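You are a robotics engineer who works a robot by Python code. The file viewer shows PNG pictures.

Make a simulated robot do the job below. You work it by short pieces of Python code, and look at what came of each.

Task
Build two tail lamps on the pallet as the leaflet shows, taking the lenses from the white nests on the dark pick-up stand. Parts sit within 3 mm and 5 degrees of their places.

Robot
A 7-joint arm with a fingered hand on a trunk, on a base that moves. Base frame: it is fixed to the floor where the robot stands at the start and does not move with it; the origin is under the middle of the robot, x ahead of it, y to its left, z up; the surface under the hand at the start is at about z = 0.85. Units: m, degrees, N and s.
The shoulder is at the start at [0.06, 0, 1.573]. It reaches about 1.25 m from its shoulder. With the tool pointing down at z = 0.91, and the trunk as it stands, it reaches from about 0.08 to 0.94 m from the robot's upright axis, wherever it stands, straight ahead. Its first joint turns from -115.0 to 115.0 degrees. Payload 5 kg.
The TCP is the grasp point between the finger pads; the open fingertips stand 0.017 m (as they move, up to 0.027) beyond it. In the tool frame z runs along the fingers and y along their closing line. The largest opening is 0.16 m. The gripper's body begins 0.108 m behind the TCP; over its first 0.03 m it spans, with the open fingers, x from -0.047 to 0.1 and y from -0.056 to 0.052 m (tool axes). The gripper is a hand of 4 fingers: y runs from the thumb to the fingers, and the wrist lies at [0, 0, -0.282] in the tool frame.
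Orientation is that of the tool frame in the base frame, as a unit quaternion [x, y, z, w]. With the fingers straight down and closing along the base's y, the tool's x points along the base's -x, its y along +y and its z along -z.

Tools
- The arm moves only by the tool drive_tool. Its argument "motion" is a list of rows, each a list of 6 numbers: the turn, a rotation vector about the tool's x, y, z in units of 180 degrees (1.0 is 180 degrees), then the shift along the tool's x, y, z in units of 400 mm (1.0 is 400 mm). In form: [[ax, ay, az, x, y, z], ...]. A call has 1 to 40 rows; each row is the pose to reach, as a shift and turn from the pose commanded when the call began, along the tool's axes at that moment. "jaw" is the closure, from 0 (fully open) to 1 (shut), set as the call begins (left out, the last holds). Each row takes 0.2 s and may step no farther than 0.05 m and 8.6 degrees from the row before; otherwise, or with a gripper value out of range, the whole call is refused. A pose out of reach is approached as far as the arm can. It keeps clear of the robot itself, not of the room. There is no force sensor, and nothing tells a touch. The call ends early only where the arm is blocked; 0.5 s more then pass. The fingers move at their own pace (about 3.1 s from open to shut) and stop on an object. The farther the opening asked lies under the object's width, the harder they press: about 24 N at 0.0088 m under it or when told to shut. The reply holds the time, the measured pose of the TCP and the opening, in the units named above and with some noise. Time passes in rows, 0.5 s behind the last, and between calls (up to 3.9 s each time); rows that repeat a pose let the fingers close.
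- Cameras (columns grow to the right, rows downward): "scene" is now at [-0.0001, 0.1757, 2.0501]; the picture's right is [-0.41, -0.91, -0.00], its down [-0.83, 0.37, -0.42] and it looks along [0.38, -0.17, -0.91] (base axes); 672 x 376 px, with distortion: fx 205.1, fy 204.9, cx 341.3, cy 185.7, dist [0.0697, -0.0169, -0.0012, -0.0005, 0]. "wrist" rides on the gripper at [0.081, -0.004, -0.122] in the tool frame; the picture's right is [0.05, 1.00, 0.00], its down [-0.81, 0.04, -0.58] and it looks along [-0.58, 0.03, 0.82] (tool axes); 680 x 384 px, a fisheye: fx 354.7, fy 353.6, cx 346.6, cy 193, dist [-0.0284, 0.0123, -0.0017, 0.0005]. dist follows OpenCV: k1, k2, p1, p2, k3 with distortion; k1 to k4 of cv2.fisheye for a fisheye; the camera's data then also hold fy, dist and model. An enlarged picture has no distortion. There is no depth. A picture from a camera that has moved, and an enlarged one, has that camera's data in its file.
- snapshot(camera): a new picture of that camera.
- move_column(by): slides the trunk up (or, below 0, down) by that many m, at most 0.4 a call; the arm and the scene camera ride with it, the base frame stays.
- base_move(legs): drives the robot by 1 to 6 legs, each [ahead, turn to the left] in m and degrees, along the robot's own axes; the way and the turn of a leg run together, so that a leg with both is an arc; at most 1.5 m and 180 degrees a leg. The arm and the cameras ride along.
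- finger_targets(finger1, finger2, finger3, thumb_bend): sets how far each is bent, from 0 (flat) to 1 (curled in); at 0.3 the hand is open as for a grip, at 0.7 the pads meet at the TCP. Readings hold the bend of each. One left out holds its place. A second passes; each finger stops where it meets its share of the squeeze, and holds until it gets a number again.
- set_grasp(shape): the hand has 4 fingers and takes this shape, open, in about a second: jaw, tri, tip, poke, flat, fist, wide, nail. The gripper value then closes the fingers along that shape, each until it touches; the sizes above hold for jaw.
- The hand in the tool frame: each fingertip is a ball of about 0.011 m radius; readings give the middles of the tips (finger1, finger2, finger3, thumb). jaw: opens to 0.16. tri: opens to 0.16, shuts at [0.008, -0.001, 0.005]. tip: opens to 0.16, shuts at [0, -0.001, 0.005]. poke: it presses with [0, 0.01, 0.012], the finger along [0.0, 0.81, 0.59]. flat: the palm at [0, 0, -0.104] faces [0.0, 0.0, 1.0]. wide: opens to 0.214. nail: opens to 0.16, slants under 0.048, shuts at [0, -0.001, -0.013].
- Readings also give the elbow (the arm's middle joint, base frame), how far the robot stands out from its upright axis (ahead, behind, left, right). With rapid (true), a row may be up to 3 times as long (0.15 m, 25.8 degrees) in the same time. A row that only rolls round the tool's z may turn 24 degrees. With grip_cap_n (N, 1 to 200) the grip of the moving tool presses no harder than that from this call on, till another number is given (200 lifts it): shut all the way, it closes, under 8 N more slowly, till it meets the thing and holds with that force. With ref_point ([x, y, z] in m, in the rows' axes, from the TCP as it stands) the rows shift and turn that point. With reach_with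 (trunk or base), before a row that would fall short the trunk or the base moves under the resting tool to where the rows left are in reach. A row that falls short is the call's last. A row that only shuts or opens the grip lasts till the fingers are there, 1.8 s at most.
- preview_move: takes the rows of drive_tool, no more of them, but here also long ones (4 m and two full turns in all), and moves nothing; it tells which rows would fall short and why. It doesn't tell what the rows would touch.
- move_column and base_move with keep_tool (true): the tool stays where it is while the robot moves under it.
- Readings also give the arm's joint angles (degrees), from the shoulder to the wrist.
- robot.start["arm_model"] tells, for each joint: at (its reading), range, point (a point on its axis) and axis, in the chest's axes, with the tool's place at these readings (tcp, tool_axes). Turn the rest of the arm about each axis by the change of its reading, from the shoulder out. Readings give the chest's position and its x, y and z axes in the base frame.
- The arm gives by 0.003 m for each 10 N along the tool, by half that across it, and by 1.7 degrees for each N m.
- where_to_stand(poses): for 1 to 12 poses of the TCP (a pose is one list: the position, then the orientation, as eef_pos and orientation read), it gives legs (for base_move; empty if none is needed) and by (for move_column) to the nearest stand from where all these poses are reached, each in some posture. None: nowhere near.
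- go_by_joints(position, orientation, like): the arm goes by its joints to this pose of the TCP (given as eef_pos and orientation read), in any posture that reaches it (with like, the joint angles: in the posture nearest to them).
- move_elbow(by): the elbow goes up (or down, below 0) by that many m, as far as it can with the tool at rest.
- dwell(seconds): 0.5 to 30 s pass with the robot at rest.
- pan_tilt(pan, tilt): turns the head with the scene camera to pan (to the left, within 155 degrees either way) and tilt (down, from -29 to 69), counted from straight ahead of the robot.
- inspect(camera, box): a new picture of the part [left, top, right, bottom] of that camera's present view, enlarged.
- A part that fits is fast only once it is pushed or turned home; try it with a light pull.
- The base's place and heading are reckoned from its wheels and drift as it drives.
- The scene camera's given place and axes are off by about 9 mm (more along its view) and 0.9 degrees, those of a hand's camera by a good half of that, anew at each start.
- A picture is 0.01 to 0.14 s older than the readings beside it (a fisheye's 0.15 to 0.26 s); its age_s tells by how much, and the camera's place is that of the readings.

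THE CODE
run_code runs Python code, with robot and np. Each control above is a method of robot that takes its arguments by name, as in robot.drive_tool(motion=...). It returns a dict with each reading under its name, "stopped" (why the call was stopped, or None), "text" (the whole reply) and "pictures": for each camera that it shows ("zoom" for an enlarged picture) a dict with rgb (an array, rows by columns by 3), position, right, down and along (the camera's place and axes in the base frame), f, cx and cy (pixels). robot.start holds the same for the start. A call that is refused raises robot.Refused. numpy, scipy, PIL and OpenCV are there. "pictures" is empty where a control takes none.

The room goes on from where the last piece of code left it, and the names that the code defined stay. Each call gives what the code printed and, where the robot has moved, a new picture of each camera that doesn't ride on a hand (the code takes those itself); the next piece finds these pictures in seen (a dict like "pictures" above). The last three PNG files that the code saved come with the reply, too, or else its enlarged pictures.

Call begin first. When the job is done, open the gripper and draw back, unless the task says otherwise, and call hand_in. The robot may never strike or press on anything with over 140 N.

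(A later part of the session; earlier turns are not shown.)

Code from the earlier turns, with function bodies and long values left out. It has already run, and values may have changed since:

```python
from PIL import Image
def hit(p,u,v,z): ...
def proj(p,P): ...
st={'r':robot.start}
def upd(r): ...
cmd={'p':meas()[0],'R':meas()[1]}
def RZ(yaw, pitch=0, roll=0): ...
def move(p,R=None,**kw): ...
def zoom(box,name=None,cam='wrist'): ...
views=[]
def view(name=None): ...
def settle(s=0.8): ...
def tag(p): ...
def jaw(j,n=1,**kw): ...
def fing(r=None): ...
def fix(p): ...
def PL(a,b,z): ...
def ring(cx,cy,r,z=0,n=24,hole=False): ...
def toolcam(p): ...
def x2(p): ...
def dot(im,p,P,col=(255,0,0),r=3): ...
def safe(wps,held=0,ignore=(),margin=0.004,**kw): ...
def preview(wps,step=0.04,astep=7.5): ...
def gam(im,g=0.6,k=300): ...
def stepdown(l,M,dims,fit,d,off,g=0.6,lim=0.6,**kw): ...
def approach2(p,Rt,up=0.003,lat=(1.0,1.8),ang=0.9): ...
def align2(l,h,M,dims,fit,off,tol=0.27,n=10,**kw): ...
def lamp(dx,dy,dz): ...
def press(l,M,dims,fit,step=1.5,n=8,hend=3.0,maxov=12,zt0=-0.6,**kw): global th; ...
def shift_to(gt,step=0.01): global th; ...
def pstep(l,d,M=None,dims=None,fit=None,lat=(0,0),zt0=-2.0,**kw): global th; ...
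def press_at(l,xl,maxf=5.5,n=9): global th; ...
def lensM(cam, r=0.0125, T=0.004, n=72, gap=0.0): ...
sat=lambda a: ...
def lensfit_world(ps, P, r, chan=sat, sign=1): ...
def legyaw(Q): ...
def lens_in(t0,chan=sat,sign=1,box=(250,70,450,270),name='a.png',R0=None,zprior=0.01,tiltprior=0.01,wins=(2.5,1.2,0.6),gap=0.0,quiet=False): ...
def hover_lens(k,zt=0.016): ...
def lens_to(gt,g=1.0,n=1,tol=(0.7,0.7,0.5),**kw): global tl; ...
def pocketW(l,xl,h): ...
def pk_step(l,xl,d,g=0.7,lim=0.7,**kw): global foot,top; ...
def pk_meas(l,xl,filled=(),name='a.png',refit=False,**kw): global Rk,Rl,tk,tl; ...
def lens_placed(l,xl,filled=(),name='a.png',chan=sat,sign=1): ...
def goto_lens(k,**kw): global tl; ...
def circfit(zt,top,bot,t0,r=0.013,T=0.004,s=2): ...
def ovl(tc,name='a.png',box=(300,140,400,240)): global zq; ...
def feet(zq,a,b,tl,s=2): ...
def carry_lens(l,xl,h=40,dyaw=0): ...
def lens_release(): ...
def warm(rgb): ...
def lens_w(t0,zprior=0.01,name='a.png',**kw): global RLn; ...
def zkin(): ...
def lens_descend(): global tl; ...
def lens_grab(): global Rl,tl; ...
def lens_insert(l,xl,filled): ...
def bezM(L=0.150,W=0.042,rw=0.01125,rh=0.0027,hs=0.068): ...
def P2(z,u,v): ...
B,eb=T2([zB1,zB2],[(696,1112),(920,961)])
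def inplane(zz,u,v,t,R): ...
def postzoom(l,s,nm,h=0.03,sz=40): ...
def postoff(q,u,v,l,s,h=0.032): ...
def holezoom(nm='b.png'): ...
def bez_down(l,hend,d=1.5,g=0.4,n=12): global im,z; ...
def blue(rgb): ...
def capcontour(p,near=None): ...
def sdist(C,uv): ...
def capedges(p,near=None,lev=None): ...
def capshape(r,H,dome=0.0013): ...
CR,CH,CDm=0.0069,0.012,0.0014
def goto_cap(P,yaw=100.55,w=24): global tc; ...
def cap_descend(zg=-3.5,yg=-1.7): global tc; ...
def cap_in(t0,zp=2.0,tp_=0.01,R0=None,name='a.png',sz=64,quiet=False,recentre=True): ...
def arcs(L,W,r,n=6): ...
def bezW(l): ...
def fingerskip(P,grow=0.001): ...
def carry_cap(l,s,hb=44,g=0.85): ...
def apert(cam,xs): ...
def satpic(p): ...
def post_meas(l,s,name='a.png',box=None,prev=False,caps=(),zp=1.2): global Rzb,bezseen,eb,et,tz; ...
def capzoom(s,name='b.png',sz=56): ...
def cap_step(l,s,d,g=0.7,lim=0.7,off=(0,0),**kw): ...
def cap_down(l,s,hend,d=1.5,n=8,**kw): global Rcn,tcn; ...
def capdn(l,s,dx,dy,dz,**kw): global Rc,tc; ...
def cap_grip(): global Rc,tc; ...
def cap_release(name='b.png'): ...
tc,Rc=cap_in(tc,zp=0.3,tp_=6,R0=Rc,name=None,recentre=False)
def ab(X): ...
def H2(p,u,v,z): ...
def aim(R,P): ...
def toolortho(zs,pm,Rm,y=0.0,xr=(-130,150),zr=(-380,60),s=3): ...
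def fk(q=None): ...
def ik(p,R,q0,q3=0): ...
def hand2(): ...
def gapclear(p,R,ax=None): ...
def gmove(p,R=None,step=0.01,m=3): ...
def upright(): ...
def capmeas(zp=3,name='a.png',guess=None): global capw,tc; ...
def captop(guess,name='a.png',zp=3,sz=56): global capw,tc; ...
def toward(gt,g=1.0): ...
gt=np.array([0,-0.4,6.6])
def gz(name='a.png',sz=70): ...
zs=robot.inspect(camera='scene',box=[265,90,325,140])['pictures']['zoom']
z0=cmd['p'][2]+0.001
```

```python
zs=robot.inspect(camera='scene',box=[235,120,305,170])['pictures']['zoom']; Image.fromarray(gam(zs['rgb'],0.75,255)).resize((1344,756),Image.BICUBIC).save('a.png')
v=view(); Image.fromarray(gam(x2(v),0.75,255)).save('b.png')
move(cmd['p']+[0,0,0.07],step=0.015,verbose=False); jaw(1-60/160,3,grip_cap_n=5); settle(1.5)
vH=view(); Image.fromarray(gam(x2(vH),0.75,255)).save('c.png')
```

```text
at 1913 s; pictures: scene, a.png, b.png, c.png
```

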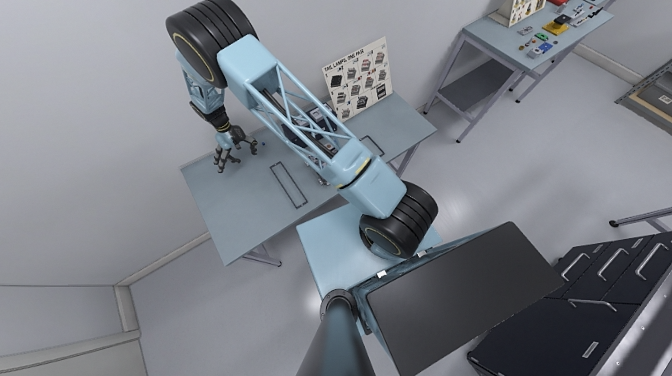

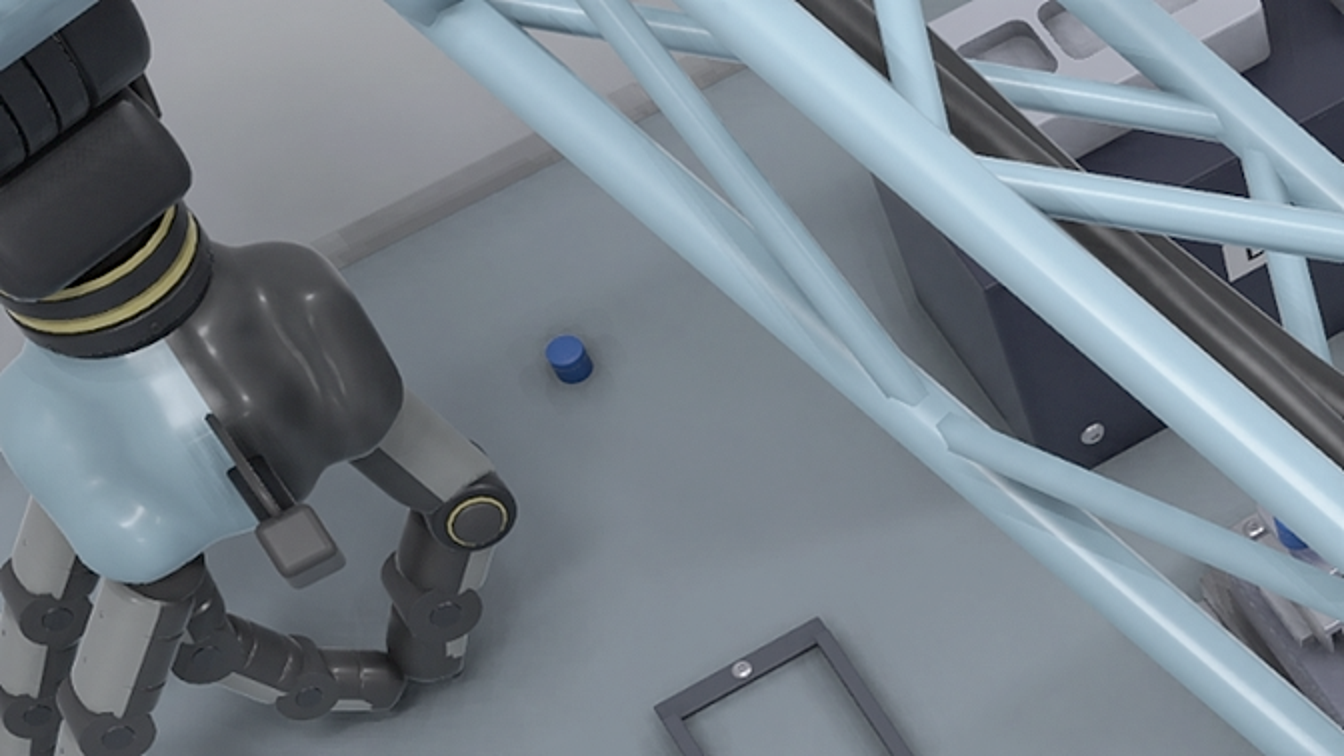

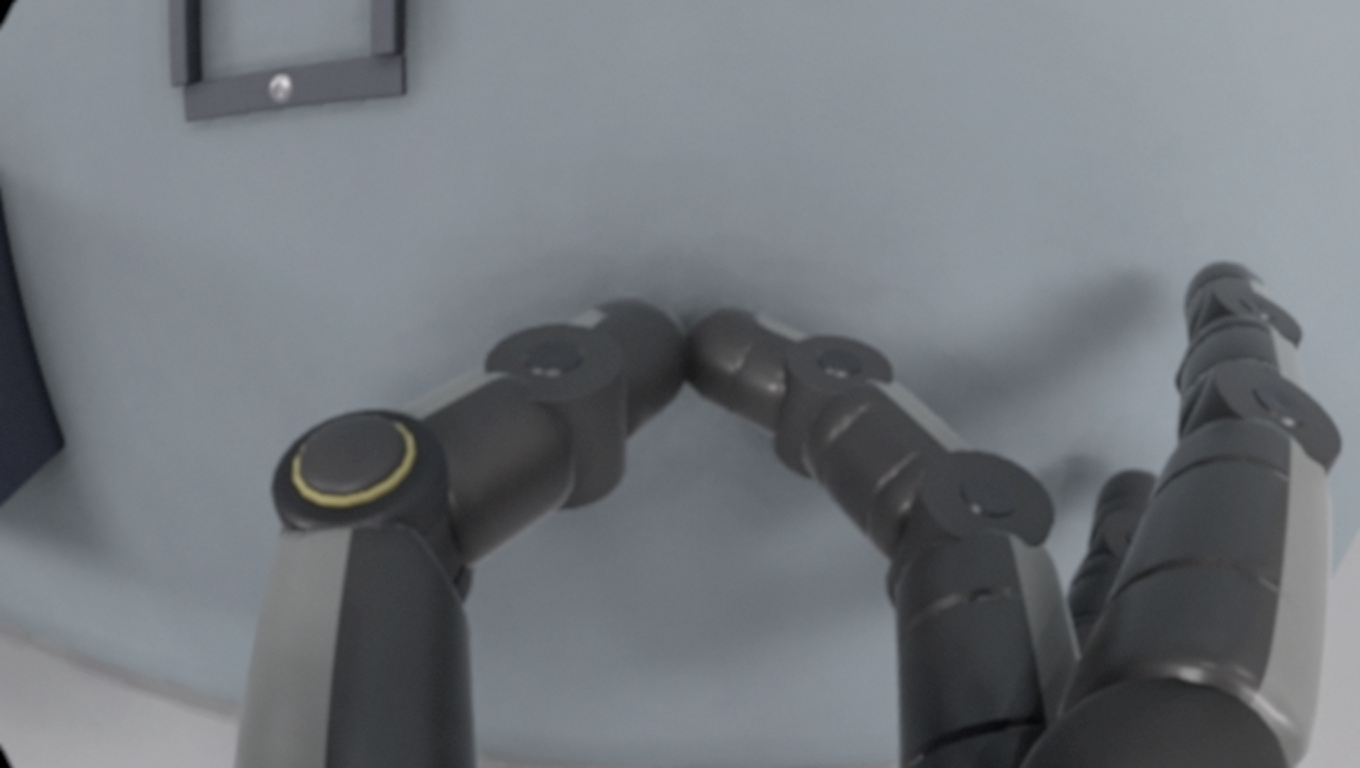

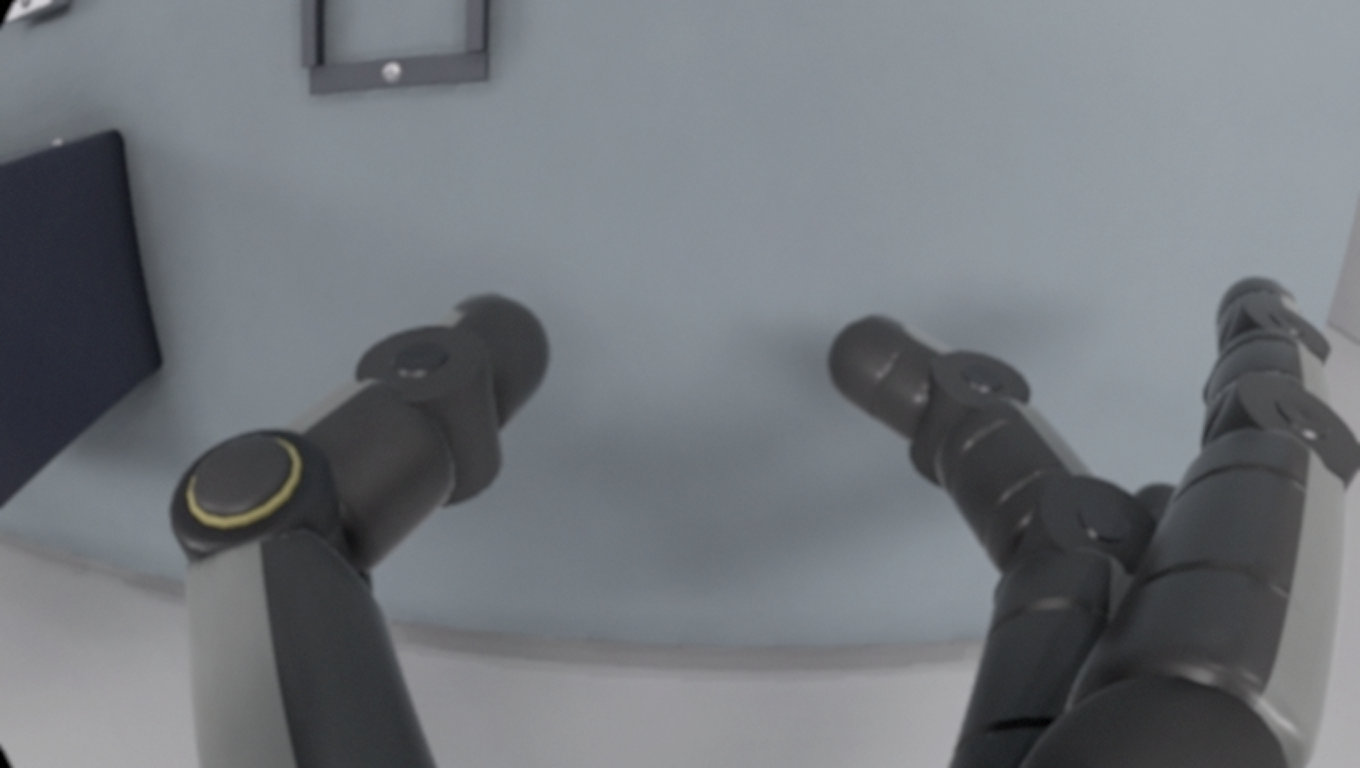

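```python
zs_=dict(zs); d=np.array(zs['along'])+np.array(zs['right'])*((566.5/2-zs['cx'])/zs['f'])+np.array(zs['down'])*((350/2-zs['cy'])/zs['f']); P=np.array(zs['position']); Pc=P+d*(0.8635-P[2])/d[2]; print(ab(Pc))
safe([(PL(230,320,1.0),RZ(10.53))],step=0.02,astep=4)
upd(robot.set_grasp(shape='nail')); jaw(1-24/160,8,grip_cap_n=5); settle(2.5); fing()
a_,b_,_=ab(Pc); safe([(PL(a_,b_+5,0.99),RZ(10.53))],step=0.02); gmove(PL(a_,b_+5,0.92),step=0.02)
v=view(); Image.fromarray(gam(x2(v),0.75,255)).save('a.png'); print(st['r']['joint angles'])
```

```text
[328.4 236.  863.5]
1922.5 nail w 0.0243 bend [0.02, 0.69, 0.02, 0.54] tips [[30.7, 121.6, -11.9], [-0.9, 23.0, -11.7], [-30.0, 124.8, -14.6], [0.2, -24.3, -14.7]]
at [328.4 242.1 922. ] err [-0.2  1.1  2. ] [-0.02  0.23  0.02] {'nest': 105.7, 'stand': 71.5, 'wall_hand': 29.0, 'wall_wrist': 45.7}
[-20.4, 66.0, 0.8, 71.3, -1.0, 42.9, -79.2]
at 1926 s; pictures: scene, a.png
```

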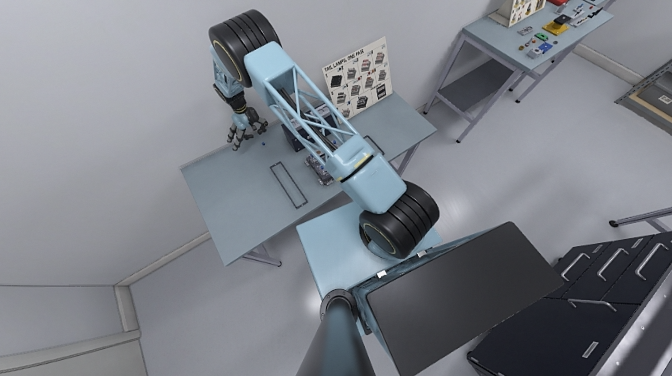

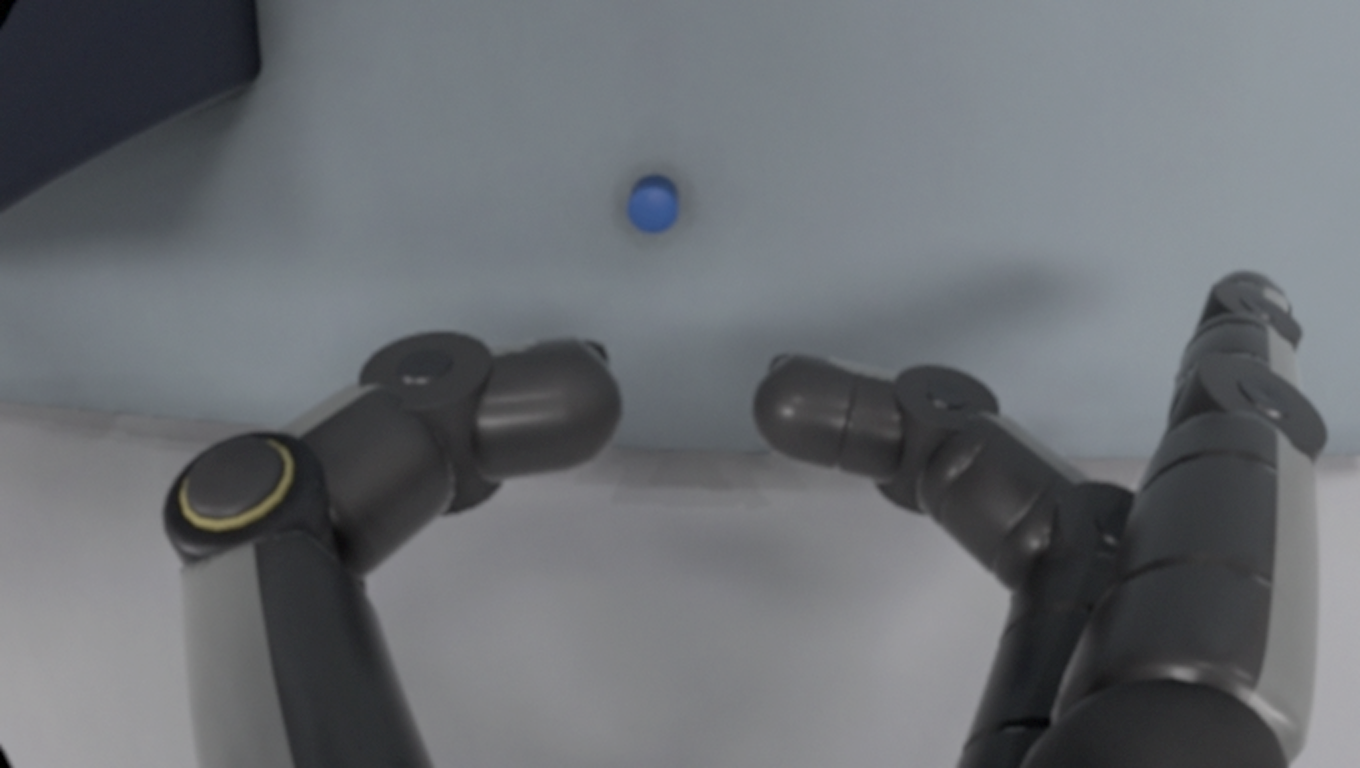

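```python
Pc=hit(v,(653+.5)/2-.5,(209+.5)/2-.5,0.8625); print(ab(Pc))
gmove(Pc-cmd['R'].apply([0,-0.0016,0.018]),step=0.01)
tc,_=cap_in(np.array([0,-0.0016,0.018]),zp=4); fing()
```

```text
[315.8 230.7 862.5]
at [316.4 231.8 881.4] err [ 0.7 -0.4  0.9] [-0.02  0.23  0.02] {'nest': 90.3, 'stand': 56.1, 'wall_hand': 41.0, 'wall_wrist': 58.4}
cap in tool [ 0.82 -0.31 18.58] [ 0. -0.  0.] bottom [ 0.82 -0.31 30.58] n 245 45 med 0.022
1928.4 nail w 0.0244 bend [0.02, 0.69, 0.02, 0.54] tips [[30.7, 121.6, -11.9], [-0.9, 23.0, -11.7], [-30.0, 124.8, -14.6], [0.2, -24.3, -14.7]]
at 1928 s; pictures: scene, a.png
```

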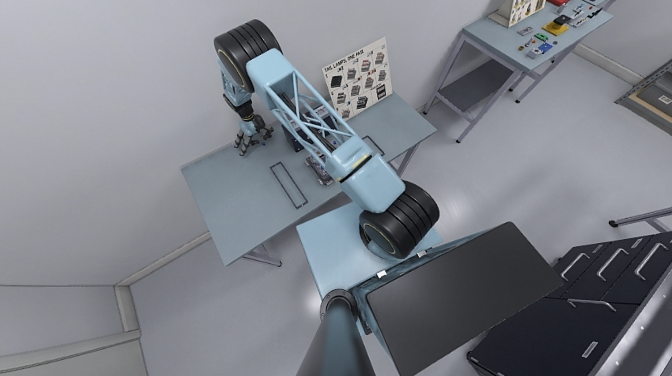

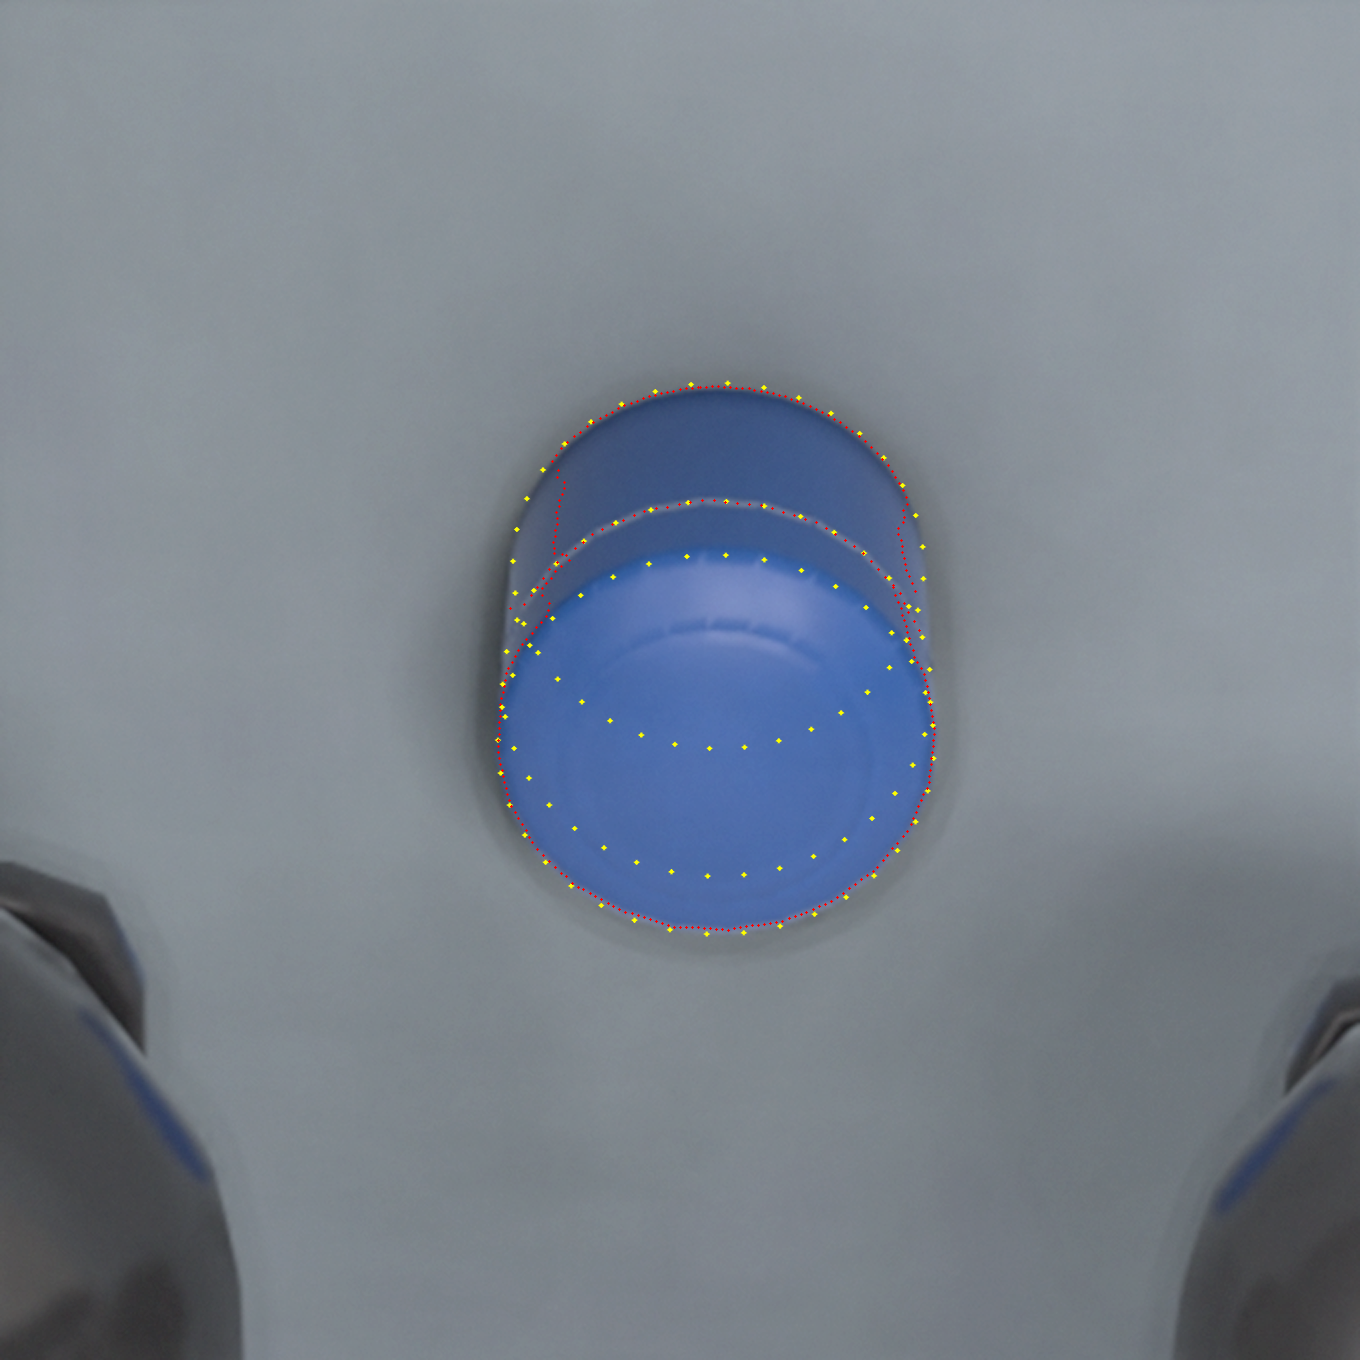

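```python
cap_descend(zg=-3.7,yg=-1.9); cap_grip()
```

```text
cap in tool [ 0.53 -2.95  3.35] [ 0. -0.  0.] bottom [ 0.53 -2.95 15.35] n 266 44 med 0.033
cap in tool [-0.07 -1.65 -3.88] [ 0. -0. -0.] bottom [-0.08 -1.65  8.12] n 278 45 med 0.056
[0.8112 0.2798 0.8589] [0.8123 0.2804 0.8585]
1934.7 nail w 0.0058 bend [0.08, 0.74, 0.08, 0.58] tips [[29.2, 115.8, -8.2], [-0.2, 11.8, -11.6], [-30.1, 118.5, -10.0], [0.1, -18.0, -14.7]]
1935.9 nail w 0.0058 bend [0.08, 0.74, 0.08, 0.58] tips [[29.2, 115.8, -8.2], [-0.2, 11.8, -11.6], [-30.1, 118.5, -10.0], [0.1, -18.0, -14.7]]
cap in tool [-0.22 -2.22 -4.28] [-1.9 -0.8  0. ] bottom [-0.39 -1.81  7.71] n 159 40 med 0.046
at 1936 s; pictures: scene, a.png
```

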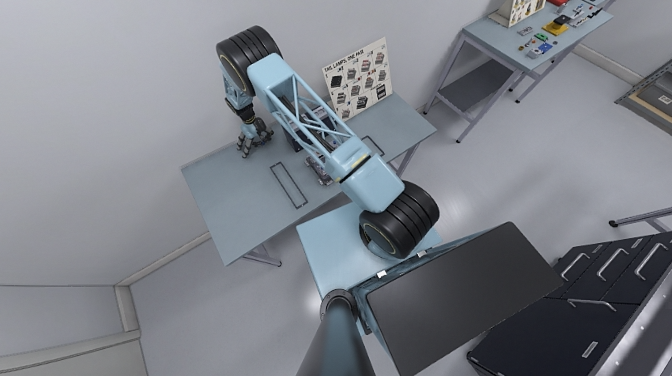

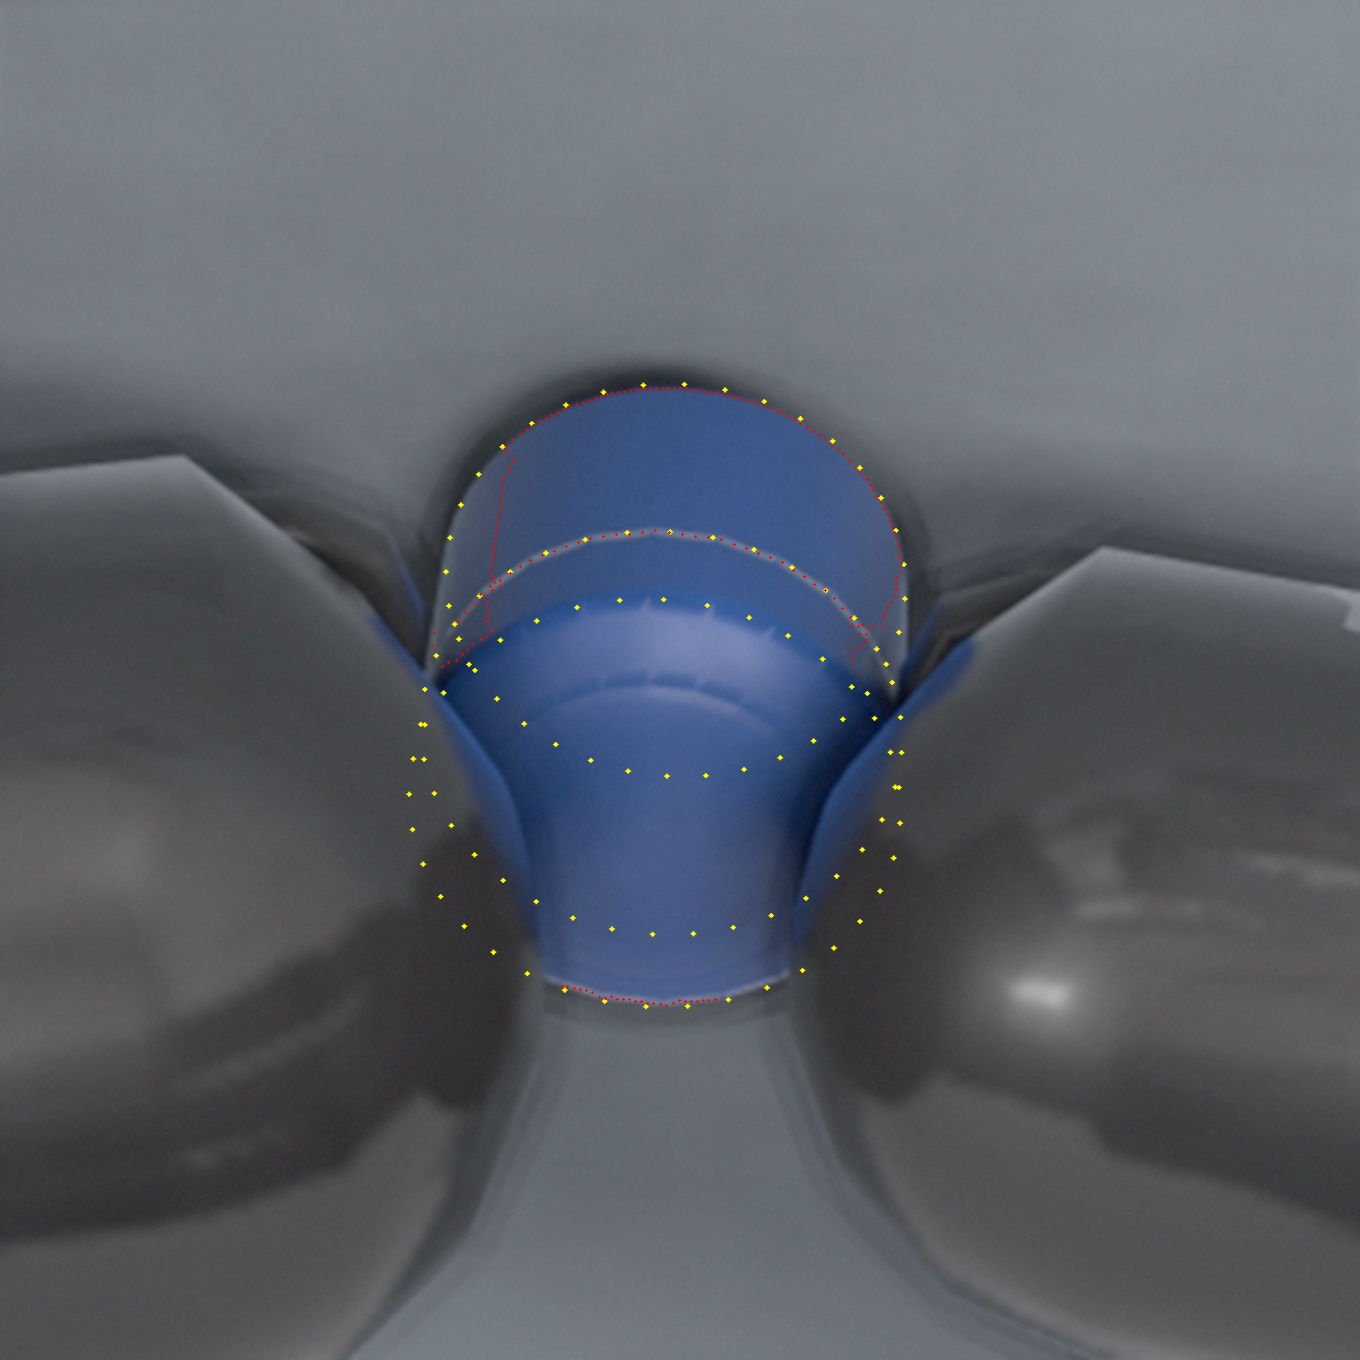

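```python
gmove(PL(290,260,0.868),step=0.006); gmove(PL(150,400,0.872),step=0.01); fing()
p=cmd['p'].copy()
W=[(p,RZ(-70)),(p,RZ(-150)),(p,RZ(-200))]
print(preview(W)); safe(W,astep=6); settle(0.6); fing(); print(st['r']['joint angles'])
tc,Rc=cap_in(tc,zp=0.4,tp_=6,R0=Rc,recentre=False)
pe=bezW('near')+lamp(-68,0,30)
print(preview([([p[0],p[1],1.0],RZ(-200)),([0.52,0.1,1.0],RZ(-230)),([pe[0],pe[1],1.0],RZ(-259.45)),(pe,RZ(-259.45))]))
```

```text
at [290.2 261.1 867.6] err [-0.   1.2 -0.4] [-0.02  0.23  0.02] {'nest': 105.2, 'stand': 74.1, 'wall_hand': 67.2, 'wall_wrist': 83.2}
at [151.2 399.6 870.9] err [ 1.2 -0.2 -1.1] [-0.02  0.23  0.02] {'nest': 242.2, 'stand': 211.7, 'wall_hand': 206.2, 'wall_wrist': 217.1}
1943.5 nail w 0.0058 bend [0.08, 0.74, 0.08, 0.58] tips [[29.2, 115.8, -8.2], [-0.2, 11.8, -11.6], [-30.1, 118.5, -10.0], [0.1, -18.0, -14.7]]
every row is in reach
fingertips at the last pose, as now bent (base frame): [[0.608, 0.295, 0.88], [0.615, 0.403, 0.884], [0.551, 0.314, 0.882], [0.625, 0.431, 0.886]]
1951.9 nail w 0.0058 bend [0.08, 0.74, 0.08, 0.58] tips [[29.2, 115.8, -8.2], [-0.2, 11.8, -11.6], [-30.1, 118.5, -10.0], [0.1, -18.0, -14.7]]
[-64.7, 71.0, -40.5, 93.1, 64.7, 42.6, 101.4]
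cap in tool [-0.43 -2.19 -3.93] [-1.9 -0.5  0. ] bottom [-0.54 -1.79  8.06] n 171 40 med 0.027
every row is in reach
fingertips at the last pose, as now bent (base frame): [[0.405, -0.132, 0.975], [0.502, -0.083, 0.979], [0.392, -0.073, 0.977], [0.531, -0.078, 0.981]]
at 1952 s; pictures: scene, a.png
```

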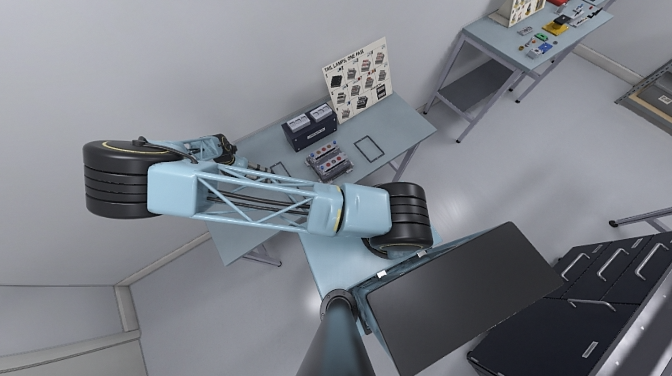

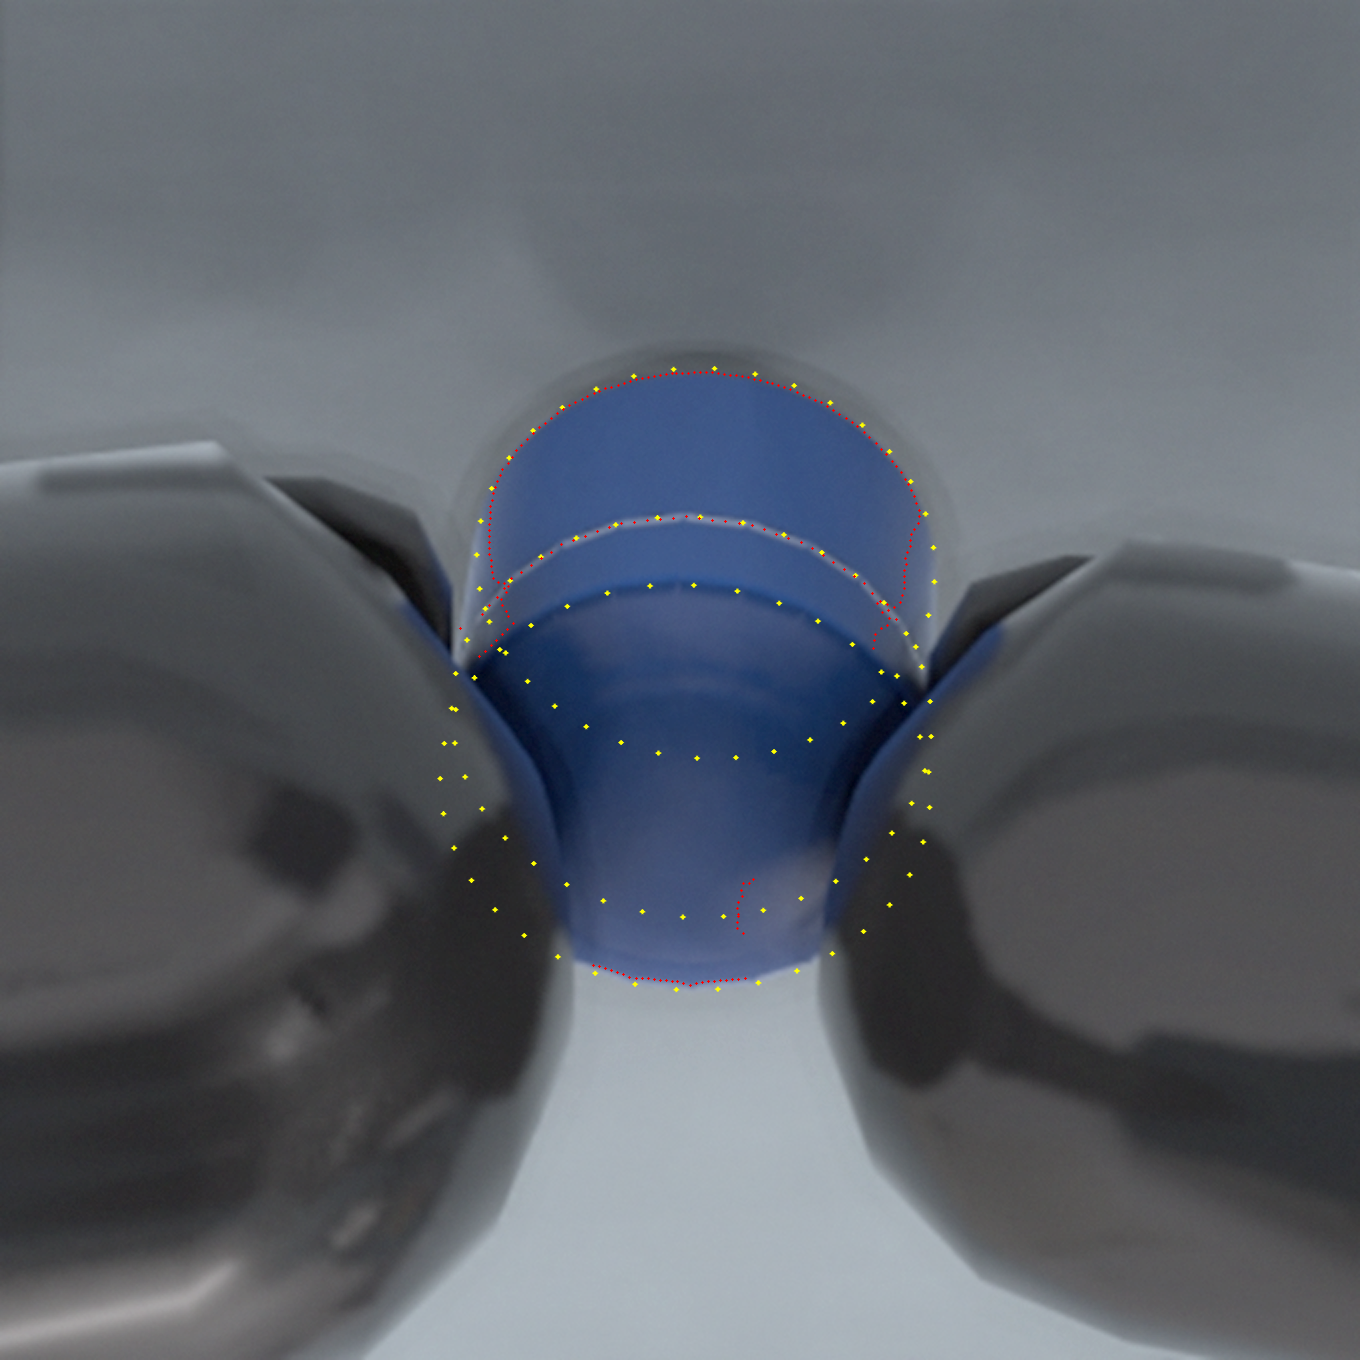

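```python
move([p[0],p[1],0.995],step=0.012,verbose=False)
safe([([0.53,0.15,0.995],RZ(-235)),([0.51,0.0,0.995],RZ(-259.45))],step=0.015,astep=3); fing(); print(st['r']['joint angles'])
carry_cap('near',-1,hb=48); print(st['r']['joint angles'])
tc,Rc=cap_in(tc,zp=0.3,tp_=6,R0=Rc,name=None,recentre=False)
post_meas('near',-1,caps=(1,)); capzoom(-1,sz=70)
```

```text
1960.8 nail w 0.0058 bend [0.08, 0.74, 0.08, 0.58] tips [[29.2, 115.8, -8.2], [-0.2, 11.8, -11.6], [-30.1, 118.5, -10.0], [0.1, -18.0, -14.7]]
[-45.9, 53.6, -53.3, 133.9, 81.6, 40.9, 97.8]
1962.8 nail w 0.0058 bend [0.08, 0.74, 0.08, 0.58] tips [[29.2, 115.8, -8.2], [-0.2, 11.8, -11.6], [-30.1, 118.5, -10.0], [0.1, -18.0, -14.7]]
1964.5 nail w 0.0058 bend [0.08, 0.74, 0.08, 0.58] tips [[29.2, 115.8, -8.2], [-0.2, 11.8, -11.6], [-30.1, 118.5, -10.0], [0.1, -18.0, -14.7]]
[-34.6, 57.4, -51.7, 133.3, 89.7, 41.2, 81.5]
cap in tool [-0.42 -2.24 -3.84] [-1.7 -0.6  0. ] bottom [-0.54 -1.89  8.16] n 155 40 med 0.018
bottom [-1.25 -0.44 49.2 ] top [-1.25 -0.43 61.2 ] 179 144 0.096 cmd h 57.0 [[11.8, -11.6], [-18.0, -14.7]]
at 1965 s; pictures: scene, a.png, b.png
```

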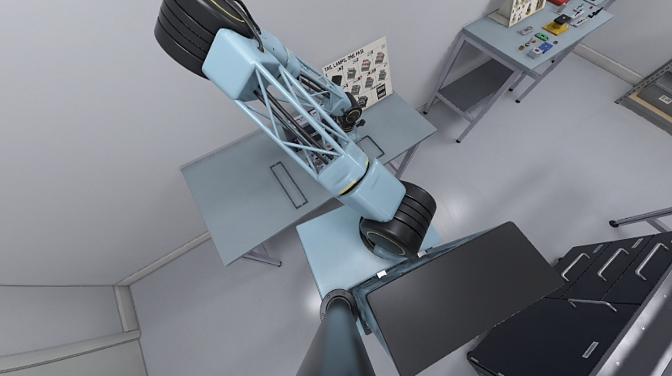

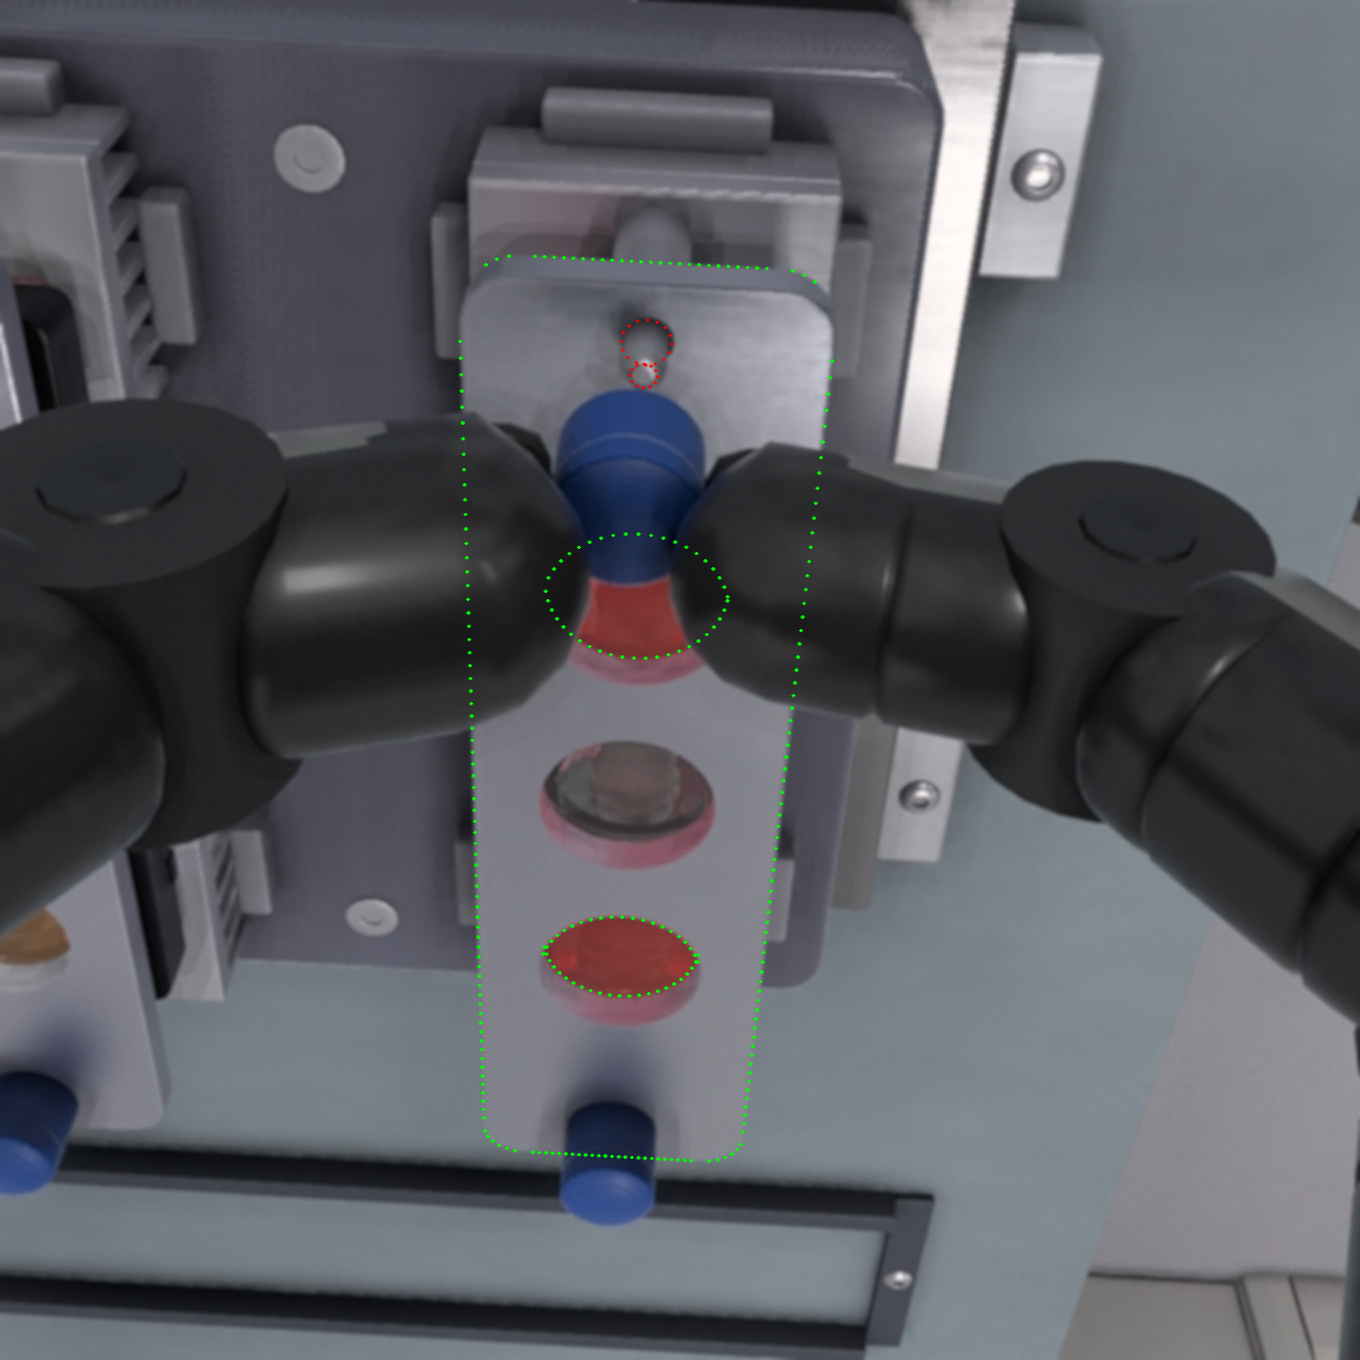

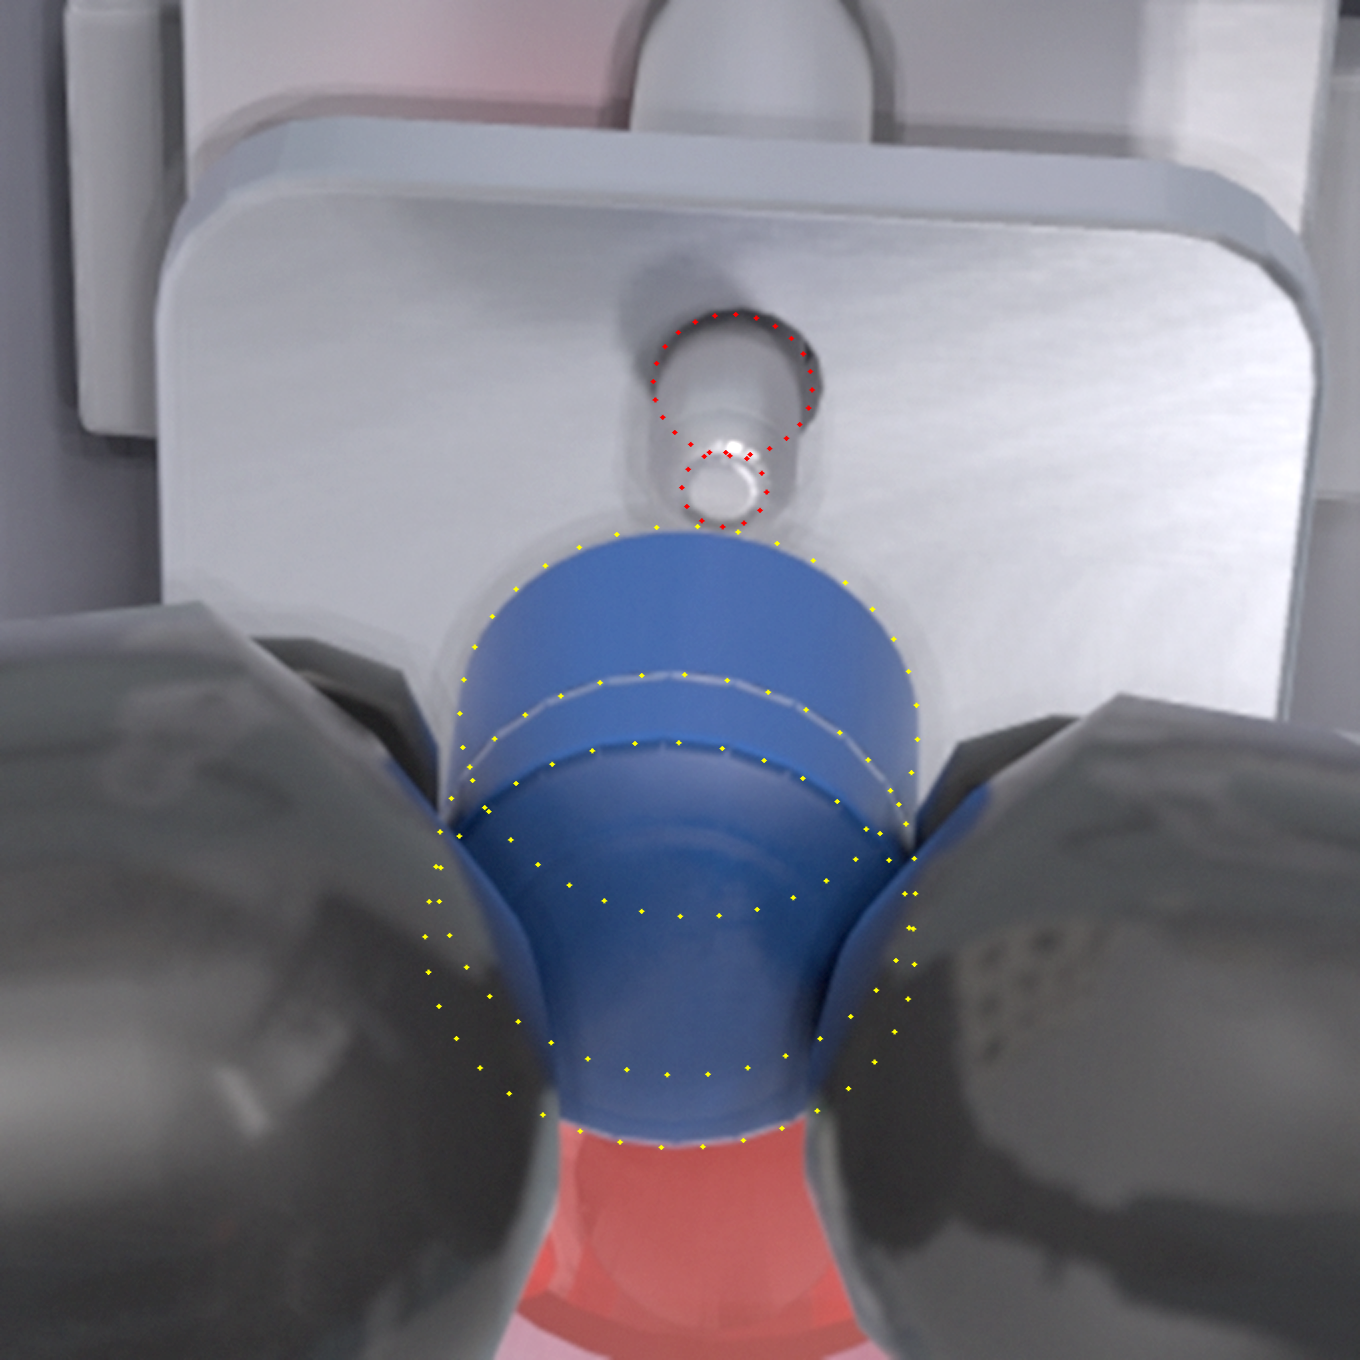

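```python
kw=dict(caps=(1,),off=(0.0,-0.1))
for d,g in((5,0.7),(4,0.7),(3.5,0.6),(2.5,0.5)): cap_step('near',-1,d,g=g,name=None,**kw)
if np.abs(eb[:2]-kw['off']).max()<0.9: cap_down('near',-1,28,**kw)
capzoom(-1)
```

```text
bottom [-0.31 -0.13 43.82] top [-0.31 -0.12 55.82] 184 161 0.082 cmd h 52.0 [[11.8, -11.6], [-18.0, -14.7]]
bottom [ 0.64  0.29 39.65] top [ 0.62  0.3  51.65] 187 158 0.068 cmd h 48.0 [[11.8, -11.6], [-18.0, -14.7]]
bottom [-0.57 -0.11 36.19] top [-0.59 -0.1  48.19] 190 169 0.052 cmd h 44.5 [[11.8, -11.6], [-18.0, -14.7]]
bottom [-0.43 -0.31 33.01] top [-0.45 -0.29 45.01] 195 173 0.054 cmd h 42.0 [[11.8, -11.6], [-18.0, -14.7]]
bottom [ 0.41  0.38 31.42] top [ 0.38  0.4  43.42] 197 168 0.051 cmd h 40.5 [[11.8, -11.6], [-18.0, -14.7]]
cap in tool [-0.48 -2.24 -3.74] [-1.6 -0.6  0. ] bottom [-0.6  -1.89  8.25] n 152 40 med 0.016
bottom [ 0.04 -0.56 30.04] top [ 0.01 -0.54 42.04] 199 177 0.054 cmd h 39.0 [[11.8, -11.6], [-18.0, -14.7]]
cap in tool [-0.49 -2.23 -3.73] [-1.5 -0.5  0. ] bottom [-0.59 -1.91  8.26] n 153 40 med 0.019
bottom [ 0.24 -0.66 28.38] top [ 0.2  -0.66 40.38] 201 179 0.057 cmd h 37.5 [[11.8, -11.6], [-18.0, -14.7]]
cap in tool [-0.46 -2.21 -3.77] [-1.5 -0.3  0. ] bottom [-0.52 -1.9   8.22] n 199 41 med 0.075
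bottom [ 0.45 -0.5  26.84] top [ 0.41 -0.5  38.84] 203 169 0.06 cmd h 36.0 [[11.8, -11.6], [-18.0, -14.7]]
cap in tool [-0.56 -2.2  -3.84] [-1.5  4.   0.1] bottom [ 0.28 -1.89  8.13] n 231 40 med 0.362
moved in pinch
at 1974 s; pictures: scene, b.png
```

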